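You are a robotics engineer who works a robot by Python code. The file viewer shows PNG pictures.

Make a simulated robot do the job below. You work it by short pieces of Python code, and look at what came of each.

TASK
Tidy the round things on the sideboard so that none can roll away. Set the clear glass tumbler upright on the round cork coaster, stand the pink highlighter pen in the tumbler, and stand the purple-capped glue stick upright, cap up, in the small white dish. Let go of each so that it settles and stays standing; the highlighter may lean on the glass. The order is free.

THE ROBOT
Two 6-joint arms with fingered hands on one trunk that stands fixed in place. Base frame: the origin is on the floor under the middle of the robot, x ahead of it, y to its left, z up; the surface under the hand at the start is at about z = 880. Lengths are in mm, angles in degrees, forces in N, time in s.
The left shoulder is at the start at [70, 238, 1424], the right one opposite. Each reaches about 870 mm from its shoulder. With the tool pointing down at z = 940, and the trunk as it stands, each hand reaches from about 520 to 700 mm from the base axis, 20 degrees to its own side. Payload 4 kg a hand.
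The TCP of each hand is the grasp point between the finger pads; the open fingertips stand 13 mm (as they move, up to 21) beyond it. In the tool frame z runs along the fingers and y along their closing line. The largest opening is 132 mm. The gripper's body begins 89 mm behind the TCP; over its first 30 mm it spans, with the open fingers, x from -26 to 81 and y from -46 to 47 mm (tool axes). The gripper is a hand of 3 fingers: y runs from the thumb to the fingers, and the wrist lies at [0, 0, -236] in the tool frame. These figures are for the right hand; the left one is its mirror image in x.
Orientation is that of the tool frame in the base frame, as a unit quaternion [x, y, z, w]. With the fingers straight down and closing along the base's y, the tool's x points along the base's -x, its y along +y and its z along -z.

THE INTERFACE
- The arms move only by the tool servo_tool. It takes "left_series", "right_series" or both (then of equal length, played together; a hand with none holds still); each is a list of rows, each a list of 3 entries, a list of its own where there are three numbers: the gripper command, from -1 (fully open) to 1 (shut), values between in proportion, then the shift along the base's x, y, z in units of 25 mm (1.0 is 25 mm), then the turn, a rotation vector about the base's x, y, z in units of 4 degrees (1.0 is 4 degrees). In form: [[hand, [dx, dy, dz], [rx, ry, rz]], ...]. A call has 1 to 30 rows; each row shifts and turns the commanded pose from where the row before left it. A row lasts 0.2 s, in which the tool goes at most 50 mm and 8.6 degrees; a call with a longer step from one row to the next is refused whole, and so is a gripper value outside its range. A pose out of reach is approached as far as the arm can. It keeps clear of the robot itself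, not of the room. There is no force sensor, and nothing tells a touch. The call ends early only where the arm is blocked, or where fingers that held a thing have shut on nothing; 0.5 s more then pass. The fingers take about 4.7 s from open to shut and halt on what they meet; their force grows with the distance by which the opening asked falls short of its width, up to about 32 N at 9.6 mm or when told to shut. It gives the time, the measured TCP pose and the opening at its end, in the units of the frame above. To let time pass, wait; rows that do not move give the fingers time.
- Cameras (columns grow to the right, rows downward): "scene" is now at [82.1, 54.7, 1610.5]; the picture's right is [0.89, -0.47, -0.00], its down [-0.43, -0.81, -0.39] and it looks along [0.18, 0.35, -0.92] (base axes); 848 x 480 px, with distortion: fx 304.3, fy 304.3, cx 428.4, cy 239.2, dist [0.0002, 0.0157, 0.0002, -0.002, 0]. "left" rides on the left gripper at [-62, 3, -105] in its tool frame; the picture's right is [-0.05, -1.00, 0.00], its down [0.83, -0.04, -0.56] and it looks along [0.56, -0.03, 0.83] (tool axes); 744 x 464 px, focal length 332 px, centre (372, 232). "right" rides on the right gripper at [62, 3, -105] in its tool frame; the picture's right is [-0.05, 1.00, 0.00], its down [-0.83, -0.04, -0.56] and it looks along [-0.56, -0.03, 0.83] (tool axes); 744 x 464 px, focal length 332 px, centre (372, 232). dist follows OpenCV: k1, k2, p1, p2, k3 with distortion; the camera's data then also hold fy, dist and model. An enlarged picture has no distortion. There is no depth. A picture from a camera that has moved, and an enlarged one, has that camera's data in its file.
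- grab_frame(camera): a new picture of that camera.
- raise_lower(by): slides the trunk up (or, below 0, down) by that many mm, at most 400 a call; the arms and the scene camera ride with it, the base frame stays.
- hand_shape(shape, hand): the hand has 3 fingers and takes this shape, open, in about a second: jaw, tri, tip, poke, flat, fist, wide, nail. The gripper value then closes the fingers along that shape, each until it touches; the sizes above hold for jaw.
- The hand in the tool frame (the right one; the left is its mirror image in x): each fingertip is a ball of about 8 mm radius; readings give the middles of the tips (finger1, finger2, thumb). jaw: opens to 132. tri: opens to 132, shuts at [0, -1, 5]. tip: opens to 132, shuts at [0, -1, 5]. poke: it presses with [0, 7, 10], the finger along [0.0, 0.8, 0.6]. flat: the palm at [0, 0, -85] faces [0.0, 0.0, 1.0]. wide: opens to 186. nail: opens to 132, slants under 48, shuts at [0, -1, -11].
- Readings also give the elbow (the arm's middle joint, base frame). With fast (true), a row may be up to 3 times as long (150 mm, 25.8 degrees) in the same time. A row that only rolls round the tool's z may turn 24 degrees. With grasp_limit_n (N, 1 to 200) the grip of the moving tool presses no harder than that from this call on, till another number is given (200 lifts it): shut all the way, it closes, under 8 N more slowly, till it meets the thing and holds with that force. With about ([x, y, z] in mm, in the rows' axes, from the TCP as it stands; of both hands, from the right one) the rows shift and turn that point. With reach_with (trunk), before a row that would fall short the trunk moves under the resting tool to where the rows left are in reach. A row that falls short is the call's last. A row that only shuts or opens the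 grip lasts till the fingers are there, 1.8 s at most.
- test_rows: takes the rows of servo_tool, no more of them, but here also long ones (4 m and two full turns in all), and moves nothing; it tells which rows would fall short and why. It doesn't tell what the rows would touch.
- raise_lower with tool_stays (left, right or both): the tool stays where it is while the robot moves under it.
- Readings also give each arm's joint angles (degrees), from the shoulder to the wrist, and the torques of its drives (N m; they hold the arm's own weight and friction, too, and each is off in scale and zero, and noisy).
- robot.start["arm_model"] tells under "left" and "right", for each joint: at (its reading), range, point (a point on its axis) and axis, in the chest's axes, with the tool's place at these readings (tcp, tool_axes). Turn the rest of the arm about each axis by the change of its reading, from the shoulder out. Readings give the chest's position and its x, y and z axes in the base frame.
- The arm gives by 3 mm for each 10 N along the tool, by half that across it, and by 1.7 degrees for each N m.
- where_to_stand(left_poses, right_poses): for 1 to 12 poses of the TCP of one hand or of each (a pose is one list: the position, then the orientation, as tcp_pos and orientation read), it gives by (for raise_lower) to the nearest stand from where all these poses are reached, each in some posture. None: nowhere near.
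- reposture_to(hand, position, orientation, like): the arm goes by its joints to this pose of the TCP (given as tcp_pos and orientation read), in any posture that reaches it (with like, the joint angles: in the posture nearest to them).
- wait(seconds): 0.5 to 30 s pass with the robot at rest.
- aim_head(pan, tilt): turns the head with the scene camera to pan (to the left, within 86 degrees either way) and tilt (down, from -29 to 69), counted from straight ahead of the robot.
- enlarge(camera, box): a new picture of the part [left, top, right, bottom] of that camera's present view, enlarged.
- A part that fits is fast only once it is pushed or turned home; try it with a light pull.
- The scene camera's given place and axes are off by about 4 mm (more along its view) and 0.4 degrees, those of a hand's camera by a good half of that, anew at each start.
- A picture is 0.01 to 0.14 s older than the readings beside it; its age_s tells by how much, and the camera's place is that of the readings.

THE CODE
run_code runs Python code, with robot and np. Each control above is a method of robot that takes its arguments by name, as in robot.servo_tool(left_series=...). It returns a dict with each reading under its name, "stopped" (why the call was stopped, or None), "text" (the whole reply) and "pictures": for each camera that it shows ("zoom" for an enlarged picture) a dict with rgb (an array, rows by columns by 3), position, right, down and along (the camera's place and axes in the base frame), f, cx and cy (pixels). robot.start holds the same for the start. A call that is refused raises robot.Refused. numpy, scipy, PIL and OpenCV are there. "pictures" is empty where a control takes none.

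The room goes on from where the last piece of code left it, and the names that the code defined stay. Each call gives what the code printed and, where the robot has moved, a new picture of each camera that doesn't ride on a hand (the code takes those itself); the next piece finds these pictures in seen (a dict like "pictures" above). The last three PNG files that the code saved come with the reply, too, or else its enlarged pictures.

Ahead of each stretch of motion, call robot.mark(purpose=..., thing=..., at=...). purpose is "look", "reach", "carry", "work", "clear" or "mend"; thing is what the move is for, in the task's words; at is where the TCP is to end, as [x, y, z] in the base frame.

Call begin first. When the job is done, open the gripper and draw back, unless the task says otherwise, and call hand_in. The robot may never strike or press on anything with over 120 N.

Request:
begin()

```text
The code runs in /workdir/runs/start0.
time: 0.0
left_tcp_pos: [407.5, 423.5, 1126.1]
left_orientation: [0.0, 1.0, 0.0, 0.001]
left_grip_width: 131.9
left_shape: jaw
left_fingertips: [[-12.1, 74.0, 4.3], [12.6, 73.6, 4.1], [0.0, -75.1, 3.6]]
left_joint angles: [-26.4, 117.6, 0.0, 116.4, -77.8, 54.2, -60.9]
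left_joint torques: [7.23, 13.1, 0.12, -2.01, -0.01, -0.03, -0.02]
left_elbow: [165.6, 521.5, 1545.8]
right_tcp_pos: [646.6, 8.7, 1279.8]
right_orientation: [0.0, 1.0, -0.001, -0.001]
right_grip_width: 131.8
right_shape: jaw
right_fingertips: [[12.1, 74.0, 5.3], [-11.4, 74.1, 4.3], [-0.1, -74.7, 3.9]]
right_joint angles: [83.6, -23.6, 0.0, 29.2, -2.7, -113.2, -67.6]
right_joint torques: [21.52, 0.18, 2.39, 4.12, 0.0, -0.16, -0.25]
right_elbow: [367.2, -107.1, 1421.8]
trunk travel left (down, up): [-870.0, 70.0]
chest position: [2.4, 1.8, 1424.6]
chest axes: [[1.0, 0.0, -0.003], [0.0, 1.0, -0.0016], [0.003, 0.0016, 1.0]]
head pan, tilt: [62.2, 66.9]
at 0 s; pictures: scene
```

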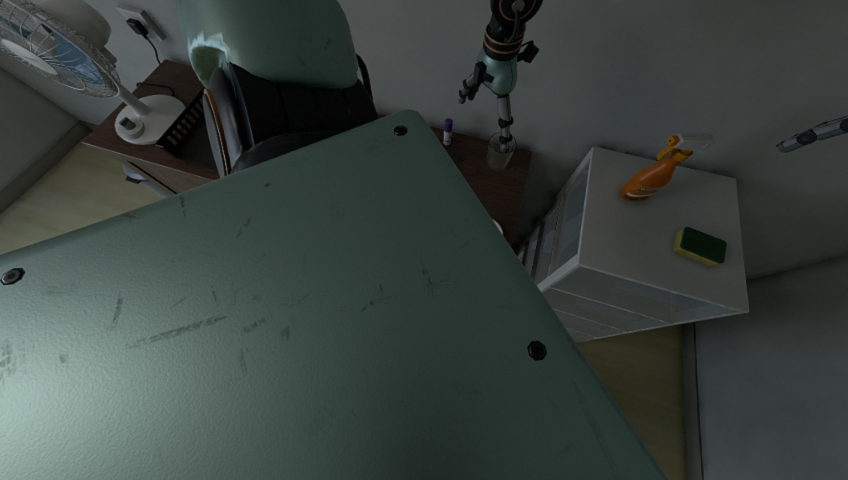

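```python
from PIL import Image
import json
print(robot.start.keys())
print(robot.start['text'])
print(json.dumps(robot.start['arm_model'],default=str))
def save(p,name,scale=1):
    im=Image.fromarray(np.asarray(p['rgb']).astype(np.uint8))
    if scale!=1: im=im.resize((int(im.width*scale),int(im.height*scale)),Image.LANCZOS)
    im.save(name)
L0=robot.grab_frame(camera='left')['pictures']['left']
R0=robot.grab_frame(camera='right')['pictures']['right']
S0=robot.grab_frame(camera='scene')['pictures']['scene']
for p in (L0,R0,S0): print({k:v for k,v in p.items() if k!='rgb'})
save(L0,'L0.png',2);save(R0,'R0.png',2);save(S0,'S0.png',2)
```

```text
dict_keys(['stopped', 'text', 'time', 'left_tcp_pos', 'left_orientation', 'left_grip_width', 'left_shape', 'left_fingertips', 'left_joint angles', 'left_joint torques', 'left_elbow', 'right_tcp_pos', 'right_orientation', 'right_grip_width', 'right_shape', 'right_fingertips', 'right_joint angles', 'right_joint torques', 'right_elbow', 'trunk travel left (down, up)', 'chest position', 'chest axes', 'head pan, tilt', 'pictures', 'arm_model'])
time: 0.0
left_tcp_pos: [407.5, 423.5, 1126.1]
left_orientation: [0.0, 1.0, 0.0, 0.001]
left_grip_width: 131.9
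left_shape: jaw
left_fingertips: [[-12.1, 74.0, 4.3], [12.6, 73.6, 4.1], [0.0, -75.1, 3.6]]
left_joint angles: [-26.4, 117.6, 0.0, 116.4, -77.8, 54.2, -60.9]
left_joint torques: [7.23, 13.1, 0.12, -2.01, -0.01, -0.03, -0.02]
left_elbow: [165.6, 521.5, 1545.8]
right_tcp_pos: [646.6, 8.7, 1279.8]
right_orientation: [0.0, 1.0, -0.001, -0.001]
right_grip_width: 131.8
right_shape: jaw
right_fingertips: [[12.1, 74.0, 5.3], [-11.4, 74.1, 4.3], [-0.1, -74.7, 3.9]]
right_joint angles: [83.6, -23.6, 0.0, 29.2, -2.7, -113.2, -67.6]
right_joint torques: [21.52, 0.18, 2.39, 4.12, 0.0, -0.16, -0.25]
right_elbow: [367.2, -107.1, 1421.8]
trunk travel left (down, up): [-870.0, 70.0]
chest position: [2.4, 1.8, 1424.6]
chest axes: [[1.0, 0.0, -0.003], [0.0, 1.0, -0.0016], [0.003, 0.0016, 1.0]]
head pan, tilt: [62.2, 66.9]
{"left": {"at": [-26.44, 117.63, 0.0, 116.42, -77.77, 54.21, -60.89], "range": [[-66.0, 170.0], [-23.0, 147.0], [0.0, 0.0], [2.0, 144.0], [-164.0, 164.0], [-115.0, 115.0], [-172.0, 172.0]], "point": [[65.8, 165.5, 0.9], [65.8, 235.3, 1.0], [85.5, 320.5, 41.2], [158.4, 519.1, 121.5], [247.7, 503.1, 68.1], [400.4, 418.8, -56.8], [400.6, 418.9, -111.8]], "axis": [[0.0, -1.0, -0.0016], [0.8967, 0.0007, -0.4426], [0.0, 0.0, 0.0], [-0.3921, 0.465, -0.7937], [-0.7117, 0.3933, 0.5821], [0.4866, 0.8736, 0.0046], [-0.0052, -0.0024, 1.0]], "slides": [false, false, false, false, false, false, false], "tcp": [401.6, 419.3, -293.1], "tool_axes": [[-1.0, 0.0001, -0.0052], [0.0001, 1.0, 0.0024], [0.0052, 0.0024, -1.0]]}, "right": {"at": [83.58, -23.57, 0.0, 29.16, -2.71, -113.2, -67.62], "range": [[-66.0, 170.0], [-23.0, 147.0], [0.0, 0.0], [2.0, 144.0], [-164.0, 164.0], [-115.0, 115.0], [-172.0, 172.0]], "point": [[65.8, -170.2, 0.4], [65.8, -240.0, 0.2], [153.4, -201.5, -9.3], [361.1,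 -111.8, -1.8], [457.2, -70.8, 10.9], [639.3, 4.0, 96.3], [639.4, 4.2, 41.3]], "axis": [[0.0, -1.0, -0.0016], [-0.1089, 0.0016, -0.9941], [0.0, 0.0, 0.0], [0.3975, -0.9165, -0.0451], [0.8487, 0.3486, 0.3977], [0.3806, -0.9248, -0.0016], [0.0032, 0.0031, -1.0]], "slides": [false, false, false, false, false, false, false], "tcp": [640.0, 4.7, -140.1], "tool_axes": [[-1.0, 0.0002, -0.0032], [0.0001, 1.0, 0.0031], [0.0032, 0.0031, -1.0]]}}
{'position': array([ 471. ,  426.3, 1231.2]), 'right': array([ 0.0529, -0.9986,  0.0017]), 'down': array([-0.8302, -0.0431,  0.5558]), 'along': array([-0.555 , -0.0309, -0.8313]), 'f': 332.2, 'cx': 372.0, 'cy': 232.0, 'age_s': 0.12}
{'position': array([ 585.6,   12.2, 1383.9]), 'right': array([ 0.0525,  0.9986, -0.0012]), 'down': array([ 0.8315, -0.0431,  0.5538]), 'along': array([ 0.553 , -0.0301, -0.8326]), 'f': 332.2, 'cx': 372.0, 'cy': 232.0, 'age_s': 0.131}
{'position': array([  82.1,   54.7, 1610.5]), 'right': array([ 0.885 , -0.4657, -0.0018]), 'down': array([-0.4295, -0.8147, -0.3896]), 'along': array([ 0.1799,  0.3456, -0.921 ]), 'f': 304.3, 'cx': 428.4, 'cy': 239.2, 'fy': 304.3, 'dist': array([ 0.0002,  0.0157,  0.0002, -0.002 ,  0.    ]), 'model': 'radial', 'age_s': 0.119}
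at 0 s; pictures: L0.png, R0.png, S0.png
```

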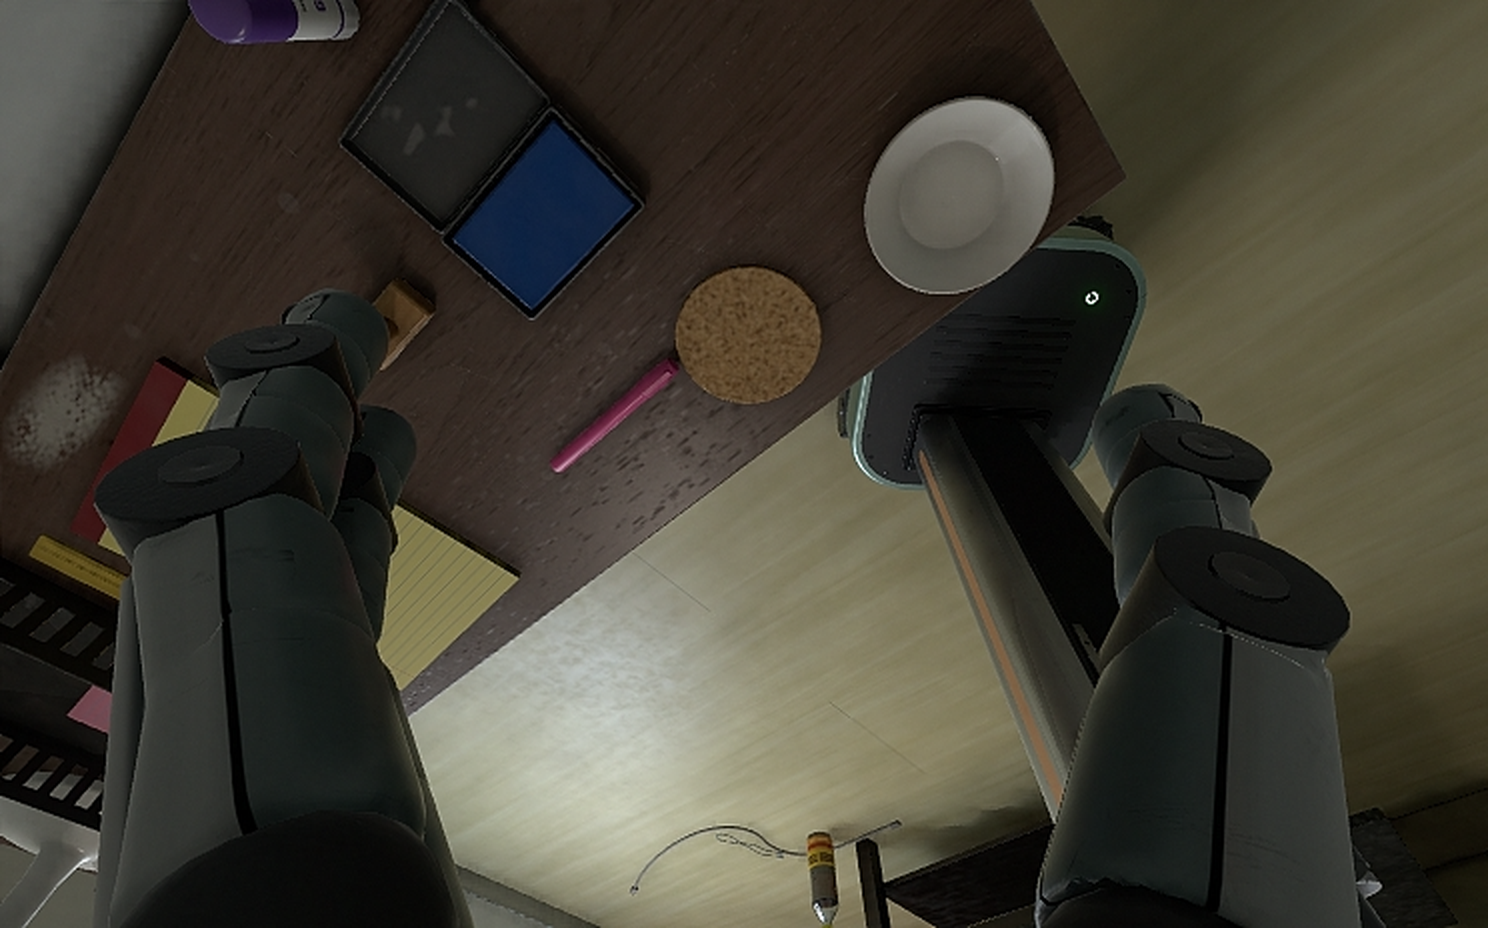

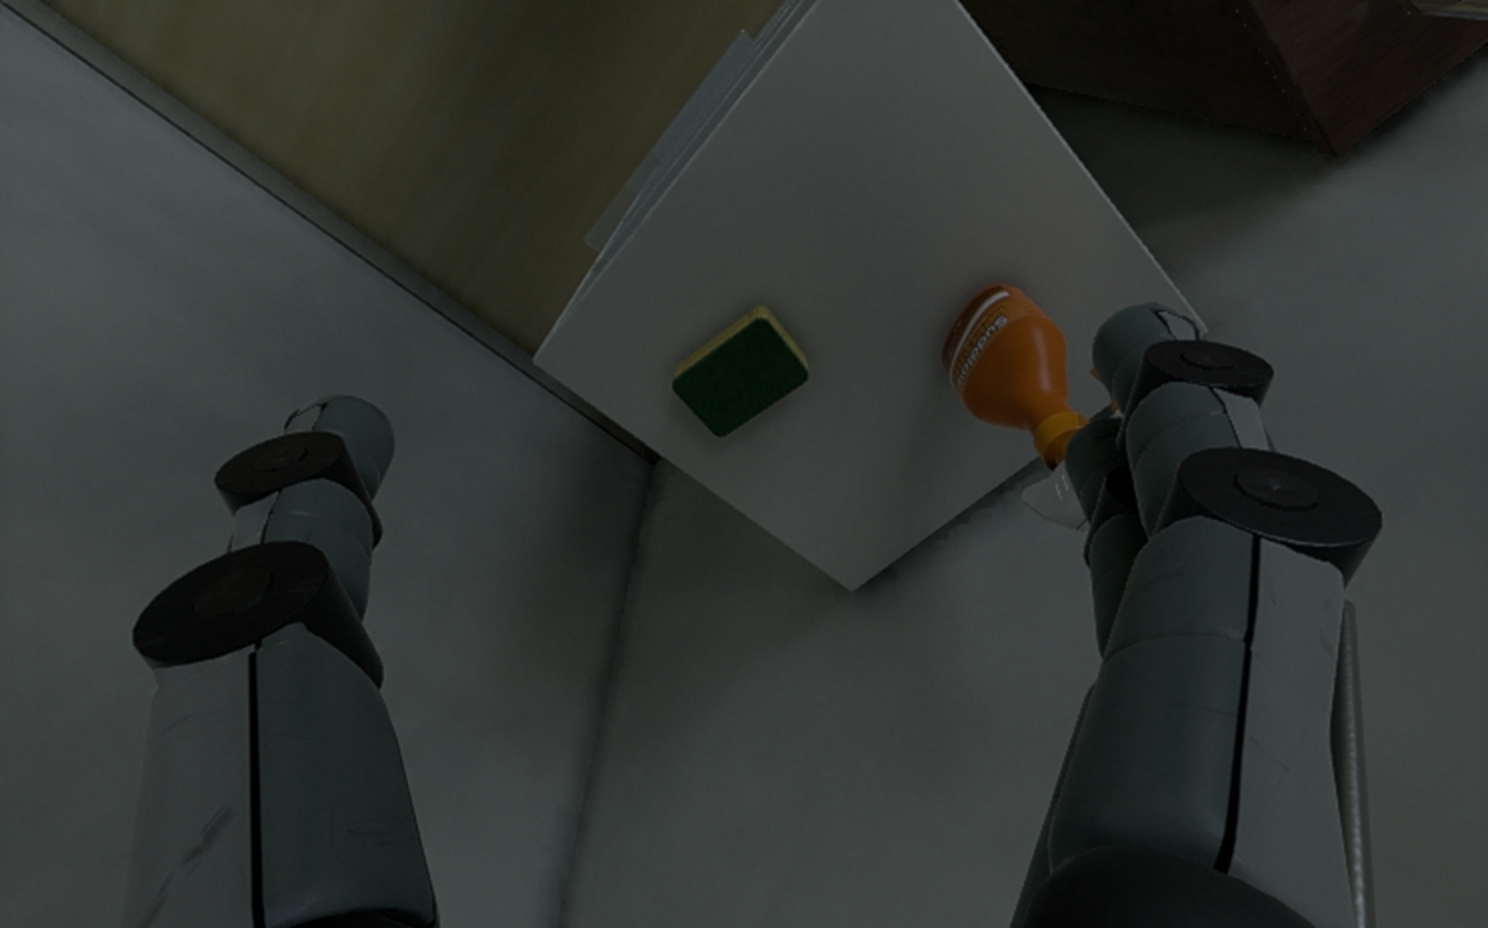

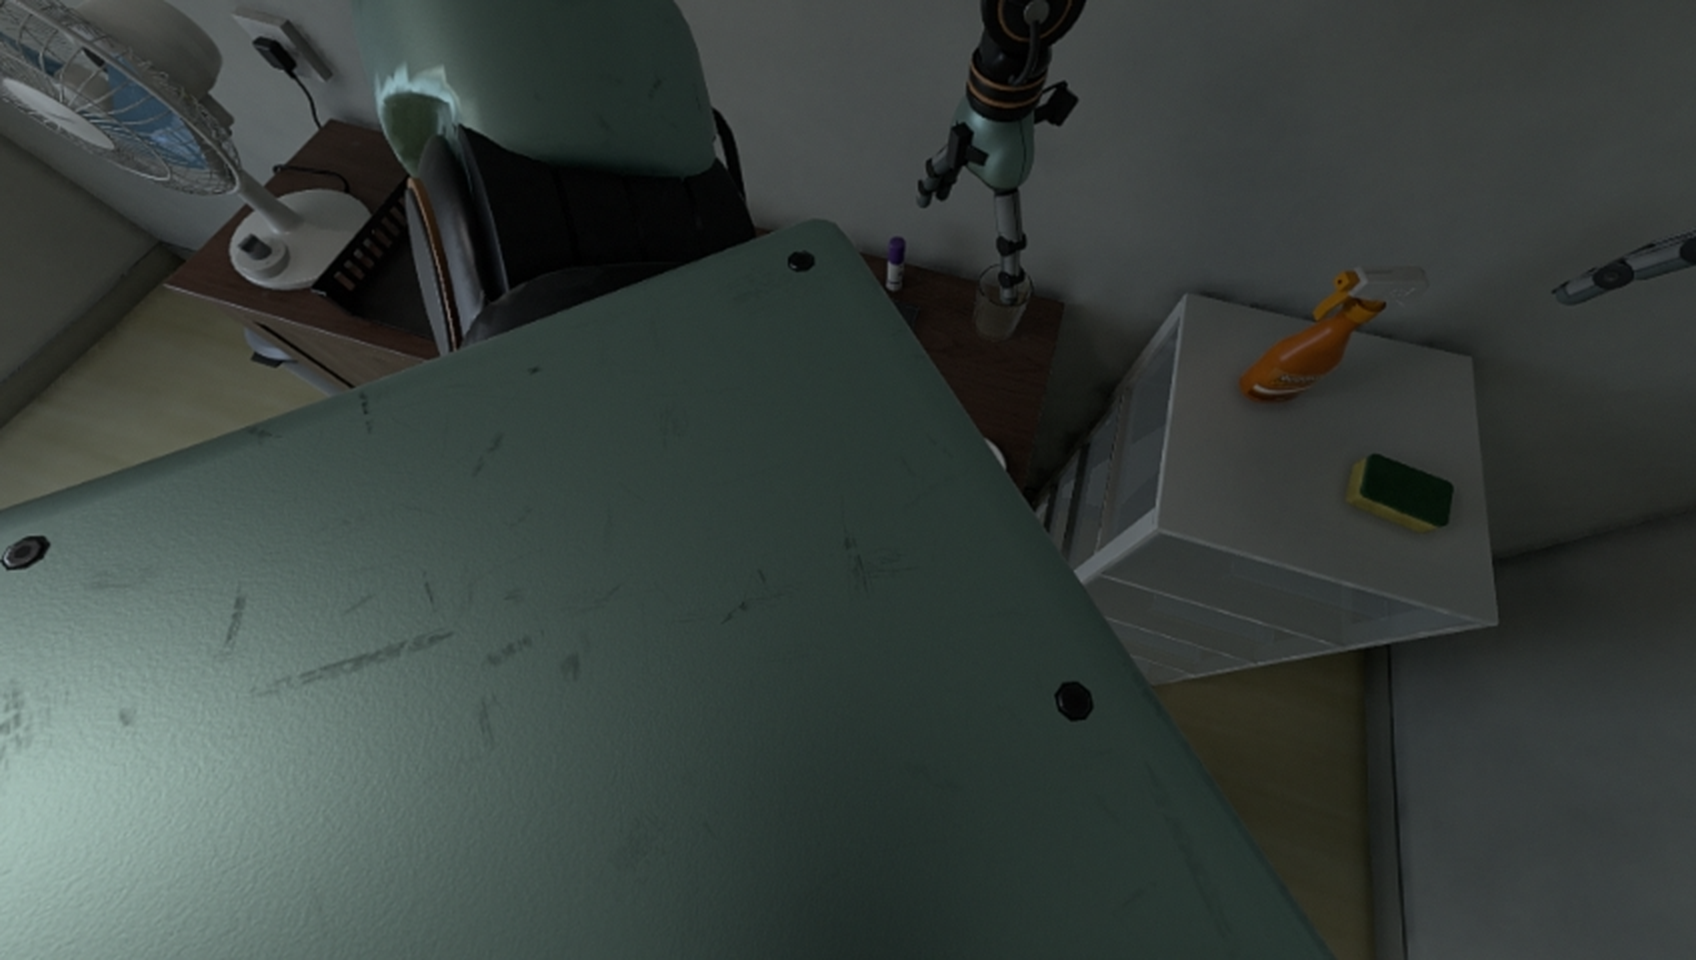

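```python
import cv2
def ray(p,u,v):
    x=(u-p['cx'])/p['f']; y=(v-p['cy'])/p.get('fy',p['f'])
    if 'dist' in p and p['dist'] is not None:
        K=np.array([[p['f'],0,p['cx']],[0,p.get('fy',p['f']),p['cy']],[0,0,1.]])
        x,y=cv2.undistortPoints(np.array([[[u,v]]],float),K,np.array(p['dist'],float))[0,0]
    d=x*np.array(p['right'])+y*np.array(p['down'])+np.array(p['along'])
    return np.array(p['position'],float),d/np.linalg.norm(d)
def onz(p,u,v,z):
    o,d=ray(p,u,v); return o+d*(z-o[2])/d[2]
def proj(p,X):
    X=np.atleast_2d(np.array(X,float))-np.array(p['position'])
    M=np.array([p['right'],p['down'],p['along']]).T
    c=np.linalg.solve(M,X.T).T
    if 'dist' in p and p['dist'] is not None:
        K=np.array([[p['f'],0,p['cx']],[0,p.get('fy',p['f']),p['cy']],[0,0,1.]])
        return cv2.projectPoints(c,np.zeros(3),np.zeros(3),K,np.array(p['dist'],float))[0][:,0]
    return np.c_[p['cx']+p['f']*c[:,0]/c[:,2],p['cy']+p.get('fy',p['f'])*c[:,1]/c[:,2]]
def tri(*obs):
    A=np.zeros((3,3));b=np.zeros(3);rs=[]
    for p,u,v in obs:
        o,d=ray(p,u,v);M=np.eye(3)-np.outer(d,d);A+=M;b+=M@o;rs.append((o,M))
    X=np.linalg.solve(A,b)
    return X,[float(np.linalg.norm(M@(X-o))) for o,M in rs]
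np.set_printoptions(precision=1,suppress=True)
for n,(u,v) in dict(coaster=(748,335),dish=(952,195),pen1=(556,467),pen2=(675,366),glue=(345,15),corner=(1126,177),edge=(410,714),edge2=(1031,0),back=(190,5),back2=(0,365)).items():
    print(n,onz(L0,u/2,v/2,880))
for n,(u,v) in dict(glue=(894,287),glass=(995,325),corner=(1064,303),cornerL=(166,286)).items():
    print(n,onz(S0,u/2,v/2,880))
print(onz(R0,1337/2,153/2,880), tri((R0,1337/2,153/2),(S0,532,151.5)))
def gam(p,name,g=0.6,scale=1):
    a=(255*(np.asarray(p['rgb'])/255.)**g).astype(np.uint8)
    save({'rgb':a},name,scale)
Z1=robot.enlarge(camera='scene',box=[420,95,560,185])['pictures']['zoom']
print({k:v for k,v in Z1.items() if k!='rgb'},Z1['rgb'].shape)
gam(Z1,'Z1.png',0.6,1.5)
```

```text
coaster [323.9 415.6 880. ]
dish [403.7 317.8 880. ]
pen1 [228.  532.8 880. ]
pen2 [302.6 456.7 880. ]
glue [463.5 600.1 880. ]
corner [416.5 233.9 880. ]
edge [-32.9 682.7 880. ]
edge2 [484.7 301.8 880. ]
back [463.6 666.3 880. ]
back2 [282.9 845.6 880. ]
glue [419.9 579.2 880. ]
glass [516.6 449.8 880. ]
corner [628.9 435.4 880. ]
cornerL [-521.3 1066.3  880. ]
[682.7 418.6 880. ] (array([697.9, 485.2, 791.9]), [3.731874295465631, 3.731874295465606])
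{'position': array([  82.1,   54.7, 1610.5]), 'right': array([ 0.9, -0.5, -0. ]), 'down': array([-0.4, -0.8, -0.4]), 'along': array([ 0.2,  0.3, -0.9]), 'f': 1628.8, 'cx': 93.5, 'cy': 771.9, 'age_s': 0.119} (482, 848, 3)
at 0 s; pictures: Z1.png
```

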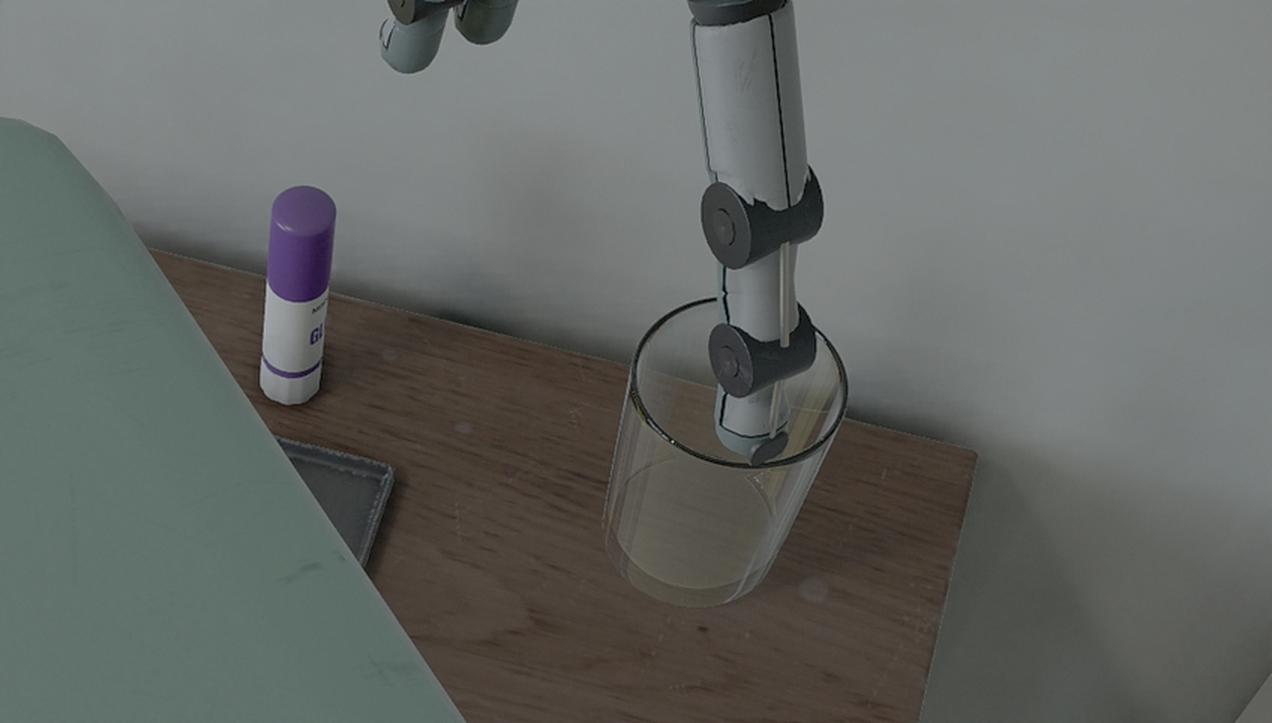

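```python
np.set_printoptions(precision=2,suppress=True)
Z2=robot.enlarge(camera='left',box=[80,0,204,77])['pictures']['zoom']
gam(Z2,'Z2.png',0.6,1.5)
Z3=robot.enlarge(camera='right',box=[600,0,744,90])['pictures']['zoom']
gam(Z3,'Z3.png',0.5,1.5)
Z4=robot.enlarge(camera='left',box=[260,110,440,250])['pictures']['zoom']
gam(Z4,'Z4.png',0.7,1.5)
for z in (Z2,Z3,Z4): print({k:v for k,v in z.items() if k!='rgb'},z['rgb'].shape)
```

```text
{'position': array([ 471. ,  426.3, 1231.2]), 'right': array([ 0.05, -1.  ,  0.  ]), 'down': array([-0.83, -0.04,  0.56]), 'along': array([-0.56, -0.03, -0.83]), 'f': 1993.3, 'cx': 1752.0, 'cy': 1392.0, 'age_s': 0.12} (464, 744, 3)
{'position': array([ 585.6,   12.2, 1383.9]), 'right': array([ 0.05,  1.  , -0.  ]), 'down': array([ 0.83, -0.04,  0.55]), 'along': array([ 0.55, -0.03, -0.83]), 'f': 1712.8, 'cx': -1173.9, 'cy': 1196.1, 'age_s': 0.131} (464, 744, 3)
{'position': array([ 471. ,  426.3, 1231.2]), 'right': array([ 0.05, -1.  ,  0.  ]), 'down': array([-0.83, -0.04,  0.56]), 'along': array([-0.56, -0.03, -0.83]), 'f': 1101.1, 'cx': 444.9, 'cy': 404.3, 'age_s': 0.12} (464, 744, 3)
at 0 s; pictures: Z2.png, Z3.png, Z4.png
```

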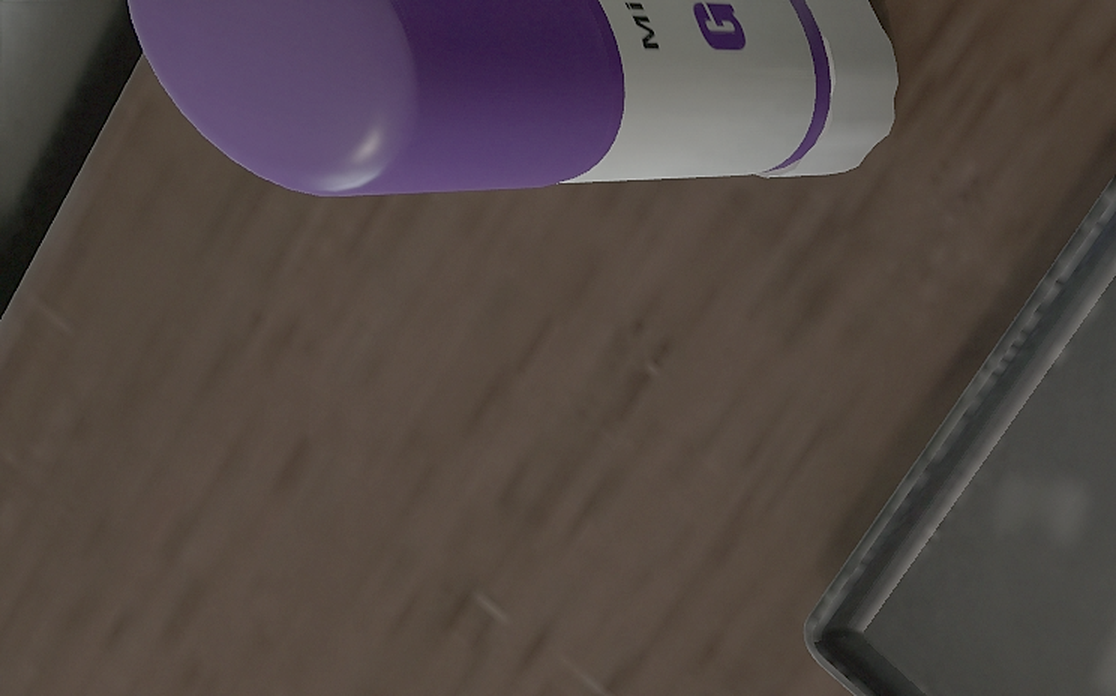

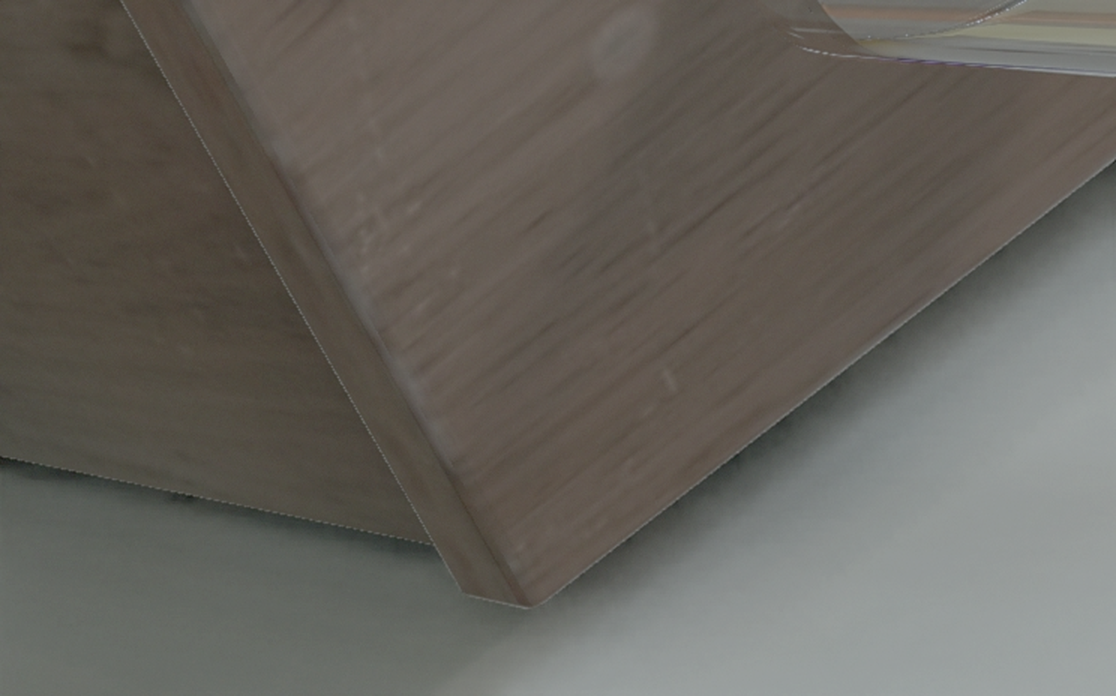

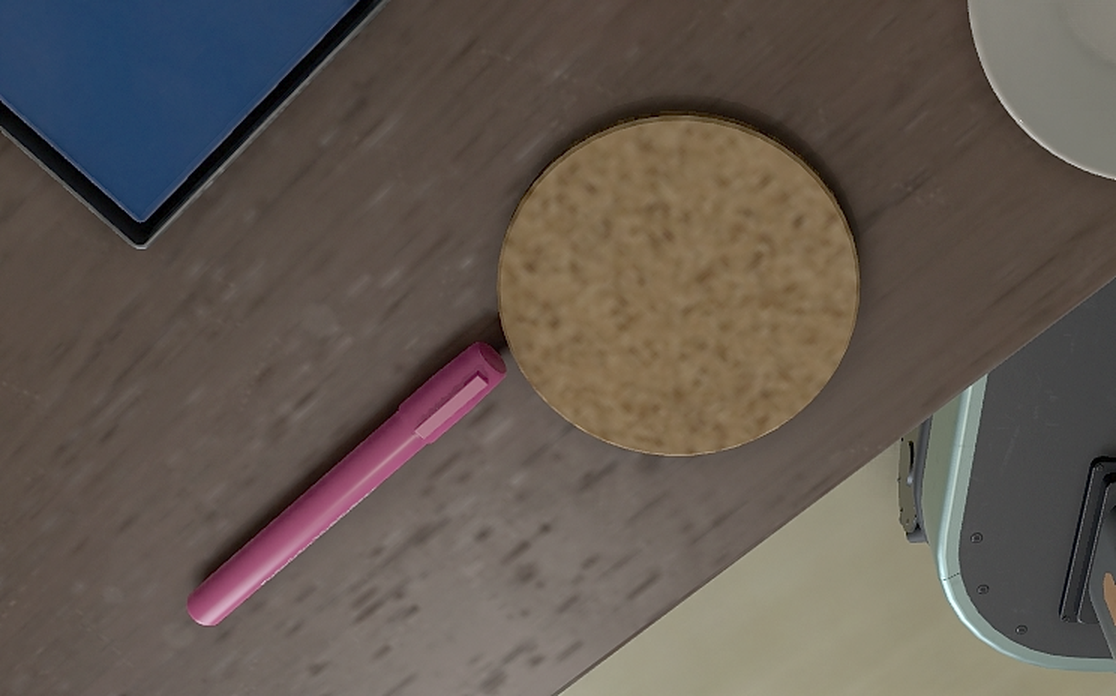

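```python
print('corner',tri((Z3,533/1.5,603/1.5),(Z1,977/1.5,453/1.5)))
print('spot',tri((Z3,622/1.5,45/1.5),(Z1,814/1.5,589/1.5)))
print('cap',tri((Z2,265/1.5,30/1.5),(Z1,304/1.5,210/1.5)))
Z5=robot.enlarge(camera='left',box=[160,0,340,112])['pictures']['zoom']
gam(Z5,'Z5.png',0.6,1.5)
Z6=robot.enlarge(camera='left',box=[400,30,590,160])['pictures']['zoom']
gam(Z6,'Z6.png',0.7,1.5)
Z7=robot.enlarge(camera='scene',box=[440,170,580,260])['pictures']['zoom']
gam(Z7,'Z7.png',0.6,1.5)
```

```text
corner (array([699.8 , 485.33, 791.9 ]), [4.525327691668737, 4.52532769166864])
spot (array([601.53, 460.05, 791.52]), [4.160894937412679, 4.160894937412656])
cap (array([464.03, 649.12, 885.94]), [0.9205899826055322, 0.9205899826054731])
at 0 s; pictures: Z5.png, Z6.png, Z7.png
```

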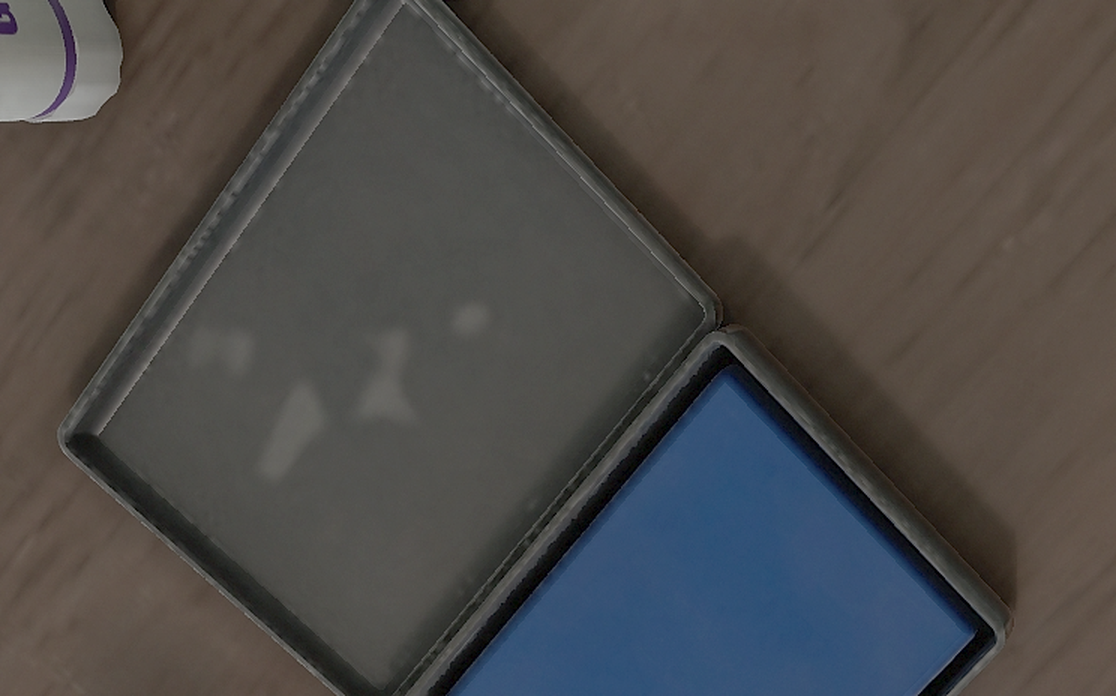

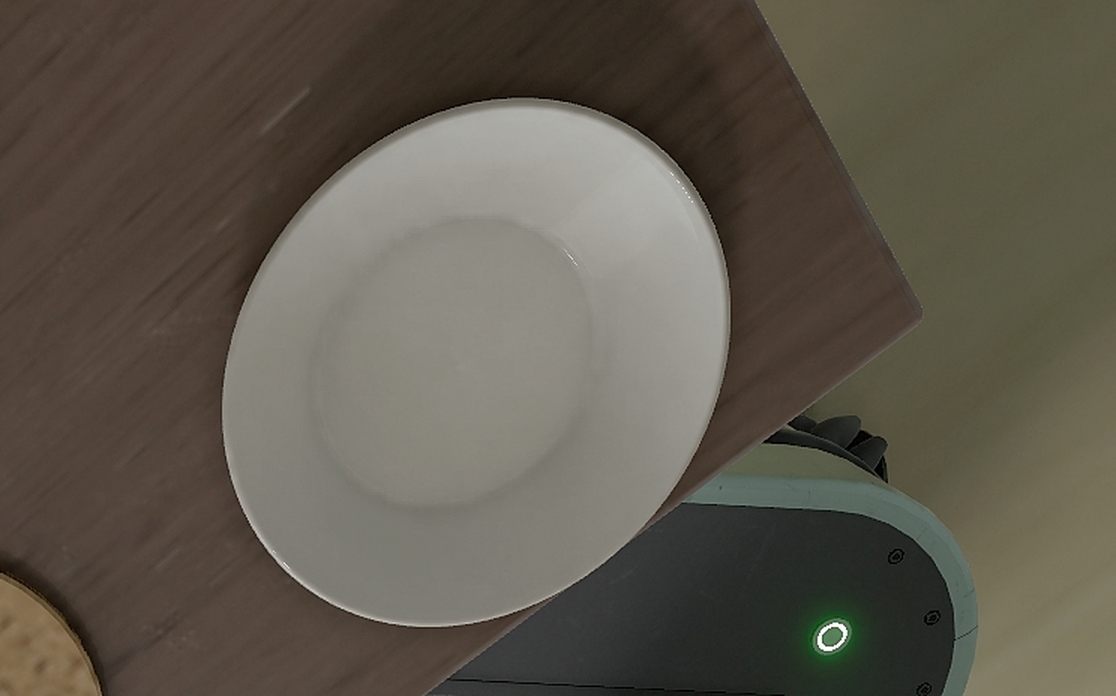

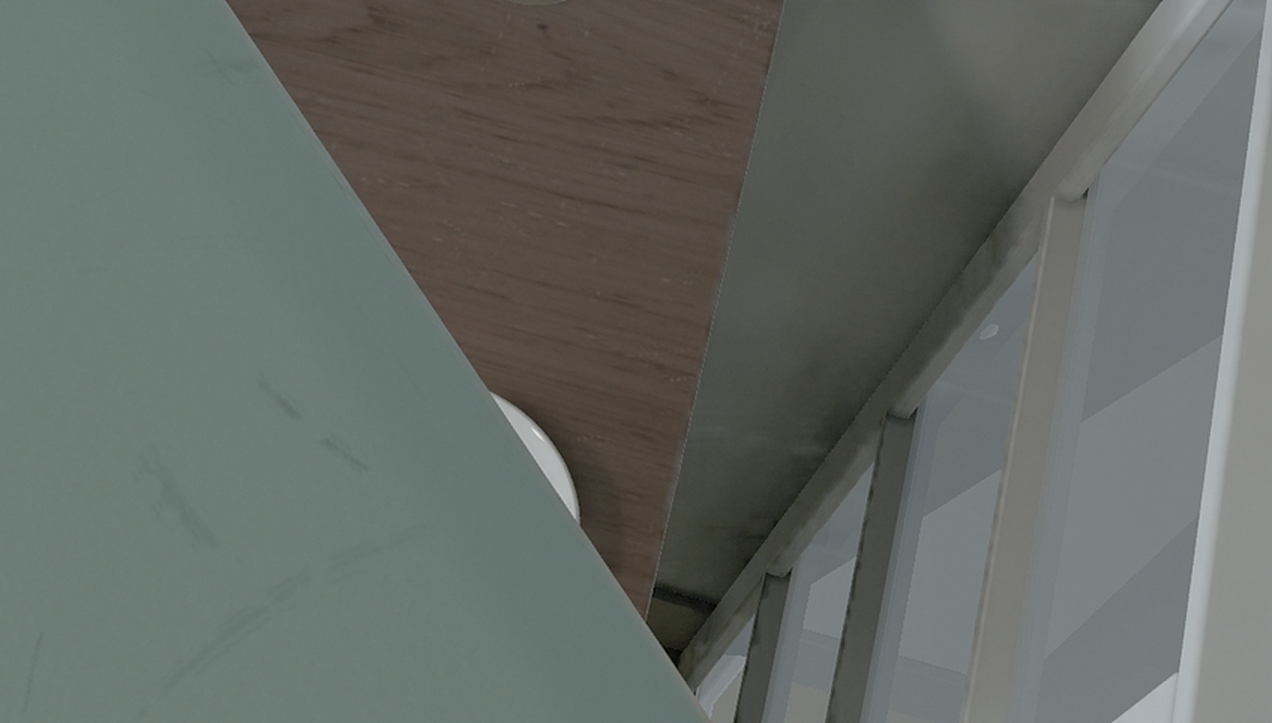

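```python
ZT=790
def circ(P):
    P=np.array(P)[:,:2];A=np.c_[2*P,np.ones(len(P))];s=np.linalg.lstsq(A,(P**2).sum(1),rcond=None)[0]
    r=np.sqrt(s[2]+s[0]**2+s[1]**2);return s[:2],r,np.std(np.linalg.norm(P-s[:2],axis=1))
def cz(p,pts,z,s=1.5): return circ([onz(p,u/s,v/s,z) for u,v in pts])
print('coaster',cz(Z4,[(680,115),(500,290),(858,285),(680,456),(550,170),(805,405),(550,405)],ZT+5))
print('dish rim',cz(Z6,[(520,98),(730,310),(430,627),(222,410),(300,222),(650,525),(290,578),(680,170)],ZT+22))
print('dish floor',cz(Z6,[(480,219),(592,330),(430,506),(318,390),(375,265),(545,450)],ZT+4))
print('glass base',cz(Z1,[(690,606),(625,578),(760,580),(606,540)],ZT))
for h in (80,90,100,110,120):print('glass rim',h,cz(Z1,[(630,385),(750,468),(848,385),(715,298),(660,322),(660,437),(820,442),(815,327)],ZT+h))
print('glass inner floor',cz(Z1,[(695,589),(617,520),(776,520),(660,462),(640,570),(752,570)],ZT+10))
print('pen',onz(Z4,200/1.5,613/1.5,ZT+7),onz(Z4,490/1.5,358/1.5,ZT+7))
print('glue base',onz(Z1,291/1.5,383/1.5,ZT),onz(Z2,790/1.5,50/1.5,ZT),tri((Z1,291/1.5,383/1.5),(Z2,790/1.5,50/1.5)))
print('lid corner',tri((Z1,392/1.5,467/1.5),(Z5,403/1.5,-28/1.5)))
def topview(p,z,x0=0,x1=750,y0=150,y1=900,res=0.7):
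    xs=np.arange(x1,x0,-res);ys=np.arange(y1,y0,-res)
    X,Y=np.meshgrid(xs,ys,indexing='ij')
    uv=proj(p,np.c_[X.ravel(),Y.ravel(),np.full(X.size,z)]).reshape(X.shape+(2,)).astype(np.float32)
    im=cv2.remap((255*(np.asarray(p['rgb'])/255.)**0.65).astype(np.uint8),uv[...,0],uv[...,1],cv2.INTER_CUBIC)
    for x in range(int(np.ceil(x0/50)*50),int(x1),50):
        r=int((x1-x)/res);cv2.line(im,(0,r),(im.shape[1],r),(0,120,0),1);cv2.putText(im,'x%d'%x,(2,r-2),0,0.4,(0,255,0))
    for y in range(int(np.ceil(y0/50)*50),int(y1),50):
        c=int((y1-y)/res);cv2.line(im,(c,0),(c,im.shape[0]),(0,120,0),1);cv2.putText(im,'y%d'%y,(c+2,12),0,0.4,(0,255,0))
    return im
Image.fromarray(topview(L0,ZT)).save('T.png')
```

```text
coaster (array([285.15, 412.42]), np.float64(50.74301770287118), np.float64(0.341163185938189))
dish rim (array([385.68, 291.59]), np.float64(56.09936191326875), np.float64(0.6081070073537131))
dish floor (array([385.61, 291.46]), np.float64(31.4357973876433), np.float64(0.2583513286277177))
glass base (array([568.94, 501.78]), np.float64(34.220478138387534), np.float64(0.13458960456978816))
glass rim 80 (array([577.03, 510.03]), np.float64(40.79767657779312), np.float64(0.6341699752414212))
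glass rim 90 (array([570.35, 503.88]), np.float64(40.2467288859913), np.float64(0.6256058972503092))
glass rim 100 (array([563.67, 497.73]), np.float64(39.69578119419309), np.float64(0.617041819259206))
glass rim 110 (array([556.98, 491.58]), np.float64(39.14483350238302), np.float64(0.6084777412681067))
glass rim 120 (array([550.3 , 485.43]), np.float64(38.59388581058435), np.float64(0.5999136632769988))
glass inner floor (array([568.78, 501.11]), np.float64(32.30653357441848), np.float64(0.7768008711769693))
pen [170.96 557.93 797.  ] [264.22 465.59 797.  ]
glue base [463.49 646.5  790.  ] [463.12 649.36 790.  ] (array([463.58, 648.39, 789.34]), [1.2515372034592822, 1.2515372034592445])
lid corner (array([475.12, 582.38, 798.96]), [0.6376084841179828, 0.6376084841180011])
at 0 s; pictures: T.png
```

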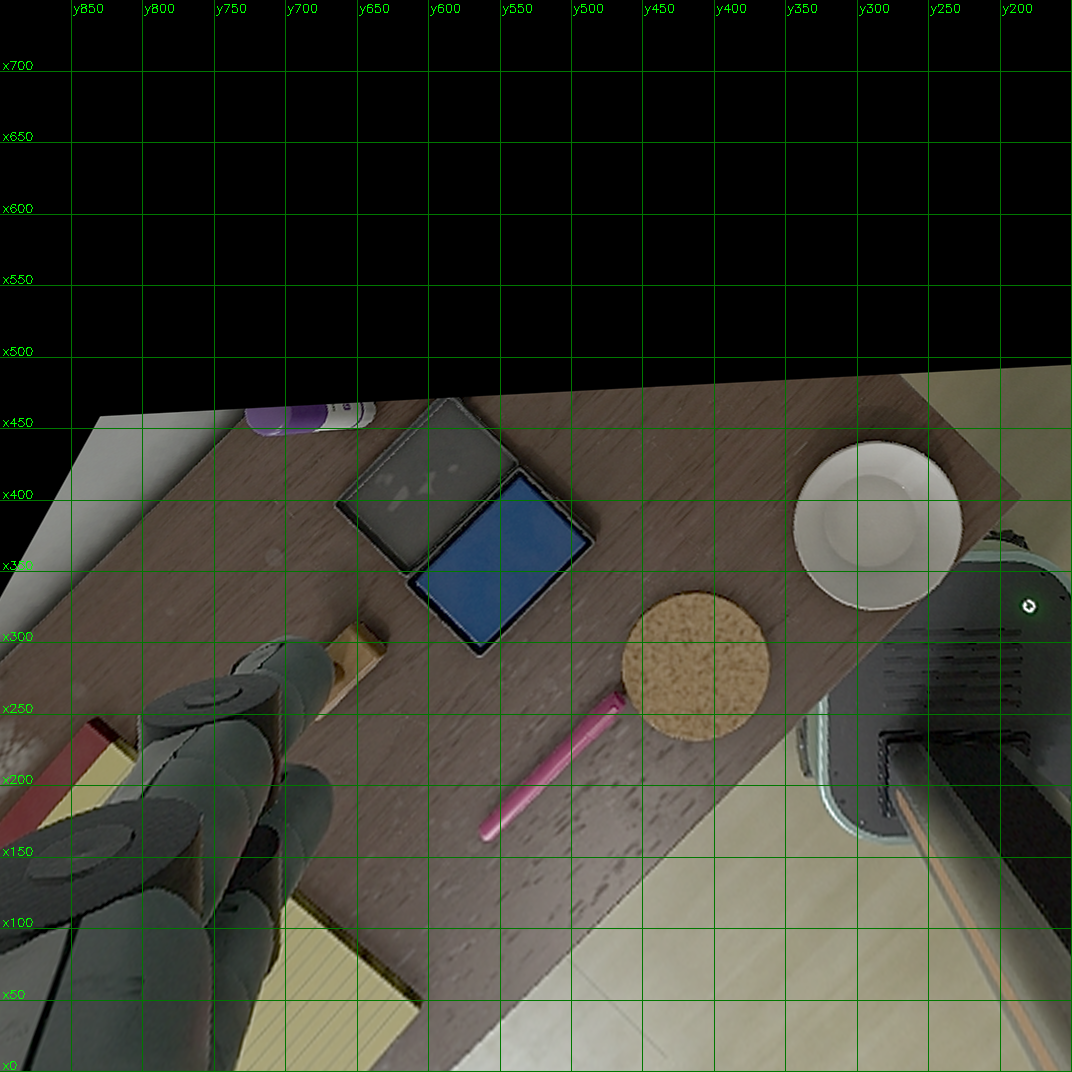

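```python
from scipy.spatial.transform import Rotation as Rot, Slerp
from scipy.optimize import least_squares
AM=robot.start['arm_model']['left']
def fk(q,chest,axes=np.eye(3)):
    R=np.eye(3);t=np.zeros(3);pts=[]
    for i in range(7):
        a=np.array(AM['axis'][i],float);p=np.array(AM['point'][i],float)
        pts.append(R@p+t)
        if np.linalg.norm(a)<0.5: continue
        Ri=Rot.from_rotvec(a/np.linalg.norm(a)*np.radians(q[i]-AM['at'][i])).as_matrix()
        t=R@(p-Ri@p)+t;R=R@Ri
    C=np.array(axes).T
    return C@(R@np.array(AM['tcp'])+t)+chest, C@R@np.array(AM['tool_axes']).T,[C@p+chest for p in pts]
st=robot.start
print(fk(st['left_joint angles'],np.array(st['chest position']),st['chest axes'])[:2])
def ik(P,R,q0,chest,axes=st['chest axes']):
    idx=[0,1,3,4,5,6]
    def f(x):
        q=np.zeros(7);q[idx]=x;p,r,_=fk(q,chest+np.array([2.6,2,-4]),axes)
        return np.r_[p-P,200*Rot.from_matrix(r@R.T).as_rotvec(),0.002*(x-np.array(q0)[idx])]
    s=least_squares(f,np.array(q0,float)[idx]);q=np.zeros(7);q[idx]=s.x
    return q,np.linalg.norm(s.fun[:6])
RD=np.diag([-1.,1,-1])
def ori(yaw,tilt=0):
    # yaw about base z from the start orientation; tilt about tool y (z toward +x of the tool)
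    return Rot.from_euler('z',yaw,degrees=True).as_matrix()@RD@Rot.from_euler('y',tilt,degrees=True).as_matrix()
def chain(poses,dz,q=None,n=8):
    q=np.array(st['left_joint angles']) if q is None else q
    ch=np.array(st['chest position'])+[0,0,dz]
    for (n0,p0,r0),(n1,p1,r1) in zip(poses[:-1],poses[1:]):
        sl=Slerp([0,1],Rot.from_matrix([r0,r1]));worst=0;qs=[]
        for s in np.linspace(0,1,n+1)[1:]:
            q,e=ik(np.array(p0)*(1-s)+np.array(p1)*s,sl(s).as_matrix(),q,ch);worst=max(worst,e);qs.append(q)
        print(n1.ljust(10),np.round(q),'err %.1f'%worst,'minJ6 %.0f'%np.abs(np.array(qs)[:,5]).min(),'elbow',np.round(fk(q,ch)[2][3]))
for dz in (-60,-90):
    print(dz)
    chain([('s',[407,423,1126+dz],ori(0)),('hover',[569,502,960],ori(0)),('glass',[569,502,855],ori(0)),('up',[560,495,900],ori(0)),('coaster',[285,412,860],ori(45)),('up',[285,412,930],ori(45)),
      ('penh',[240,490,930],ori(135)),('pen',[248,482,795],ori(135)),('penup',[240,490,930],ori(135)),('turn',[295,402,1010],ori(135,70)),('in',[295,402,910],ori(135,70)),('out',[270,430,980],ori(135,60)),
      ('glueh',[463,648,960],ori(200)),('glue',[463,648,865],ori(200)),('dish',[386,291,875],ori(135))],dz)
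# room corner
print(tri((R0,655/2,460/2),(S0,1500/2,560/2)))
for uv in [(655,460),(630,640),(600,830)]:
    o,d=ray(R0,uv[0]/2,uv[1]/2);print(np.degrees(np.arctan2(d[1],d[0])))
for uv in [(1500,560),(1690,512)]:
    o,d=ray(S0,uv[0]/2,uv[1]/2);print(np.degrees(np.arctan2(d[1],d[0])))
Z8=robot.enlarge(camera='right',box=[250,170,430,330])['pictures']['zoom'];gam(Z8,'Z8.png',0.5,1.5)
Z9=robot.enlarge(camera='scene',box=[660,230,848,380])['pictures']['zoom'];gam(Z9,'Z9.png',0.5,1.5)
Z10=robot.enlarge(camera='scene',box=[0,0,240,170])['pictures']['zoom'];gam(Z10,'Z10.png',0.6,1.5)
```

```text
(array([ 403.46,  420.76, 1129.8 ]), array([[-1.,  0.,  0.],
       [ 0.,  1.,  0.],
       [-0.,  0., -1.]]))
-60
hover      [ -76.  149.    0.   57.  -10.   45. -113.] err 0.0 minJ6 37 elbow [ 343.  400. 1404.]
glass      [ -99.  154.    0.   35.    6.   47. -120.] err 0.0 minJ6 44 elbow [ 348.  379. 1291.]
up         [ -85.  151.    0.   53.   -3.   41. -116.] err 0.0 minJ6 41 elbow [ 351.  391. 1360.]
coaster    [ -69.  121.    0.  117. -131.   24.   31.] err 0.0 minJ6 15 elbow [ 234.  511. 1398.]
up         [ -41.   90.    0.  126. -117.   60.   -2.] err 13.0 minJ6 27 elbow [  91.  558. 1346.]
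penh       [ -43.   90.    0.  114. -110.   63.   76.] err 57.2 minJ6 61 elbow [  90.  558. 1346.]
pen        [ -39.   59.    0.  102. -128.   58.   57.] err 48.6 minJ6 39 elbow [ -12.  512. 1218.]
penup      [ -43.   90.    0.  114. -110.   63.   76.] err 57.2 minJ6 39 elbow [  90.  558. 1346.]
turn       [-78.  90.   0.  93.  41.  70. -82.] err 103.7 minJ6 49 elbow [  74.  558. 1337.]
in         [-56.  65.   0.  89.   3.  50. -59.] err 38.2 minJ6 50 elbow [ -28.  527. 1265.]
out        [-81.  90.   0.  88.  39.  67. -80.] err 53.7 minJ6 49 elbow [  73.  558. 1337.]
glueh      [-73. 129.   0.  56. -19.  47.  73.] err 75.4 minJ6 37 elbow [ 268.  488. 1397.]
glue       [-100.  136.    0.   36.    9.   47.   61.] err 0.0 minJ6 45 elbow [ 292.  458. 1299.]
dish       [ -72.  167.    0.  112. -140.    6.  173.] err 0.0 minJ6 6 elbow [ 375.  309. 1433.]
-90
hover      [ -71.  148.    0.   61.  -14.   47. -111.] err 0.0 minJ6 39 elbow [ 336.  405. 1398.]
glass      [ -91.  152.    0.   44.    1.   45. -118.] err 0.0 minJ6 44 elbow [ 352.  385. 1300.]
up         [ -79.  150.    0.   58.   -8.   42. -114.] err 0.0 minJ6 42 elbow [ 347.  397. 1358.]
coaster    [ -57.  106.    0.  122. -120.   38.   11.] err 0.0 minJ6 21 elbow [ 159.  545. 1360.]
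up         [ -36.   90.    0.  128. -113.   68.   -2.] err 24.1 minJ6 47 elbow [  93.  558. 1319.]
penh       [ -38.   90.    0.  116. -107.   72.   76.] err 69.6 minJ6 68 elbow [  92.  558. 1318.]
pen        [ -47.   73.    0.  107. -122.   51.   67.] err 62.2 minJ6 38 elbow [  19.  543. 1249.]
penup      [ -38.   90.    0.  116. -107.   72.   76.] err 69.6 minJ6 38 elbow [  92.  558. 1318.]
turn       [-77.  90.   0.  92.  40.  74. -81.] err 119.1 minJ6 60 elbow [  75.  558. 1307.]
in         [-79.  90.   0.  96.  44.  58. -85.] err 57.5 minJ6 58 elbow [  74.  558. 1307.]
out        [-80.  90.   0.  86.  37.  72. -78.] err 73.0 minJ6 60 elbow [  73.  558. 1307.]
glueh      [-65. 126.   0.  59. -26.  49.  77.] err 92.3 minJ6 43 elbow [ 253.  495. 1388.]
glue       [-90. 134.   0.  44.   0.  46.  64.] err 0.0 minJ6 45 elbow [ 290.  468. 1306.]
dish       [ -67.  166.    0.  116. -121.    7.  153.] err 0.0 minJ6 7 elbow [ 365.  316. 1432.]
(array([ 975.06, -131.19,  779.64]), [24.95723222855778, 24.957232228557743])
-16.827424877456153
-15.563554744537832
-15.129050814108622
-13.31163453541778
-13.209846811262292
at 0 s; pictures: Z8.png, Z9.png, Z10.png
```

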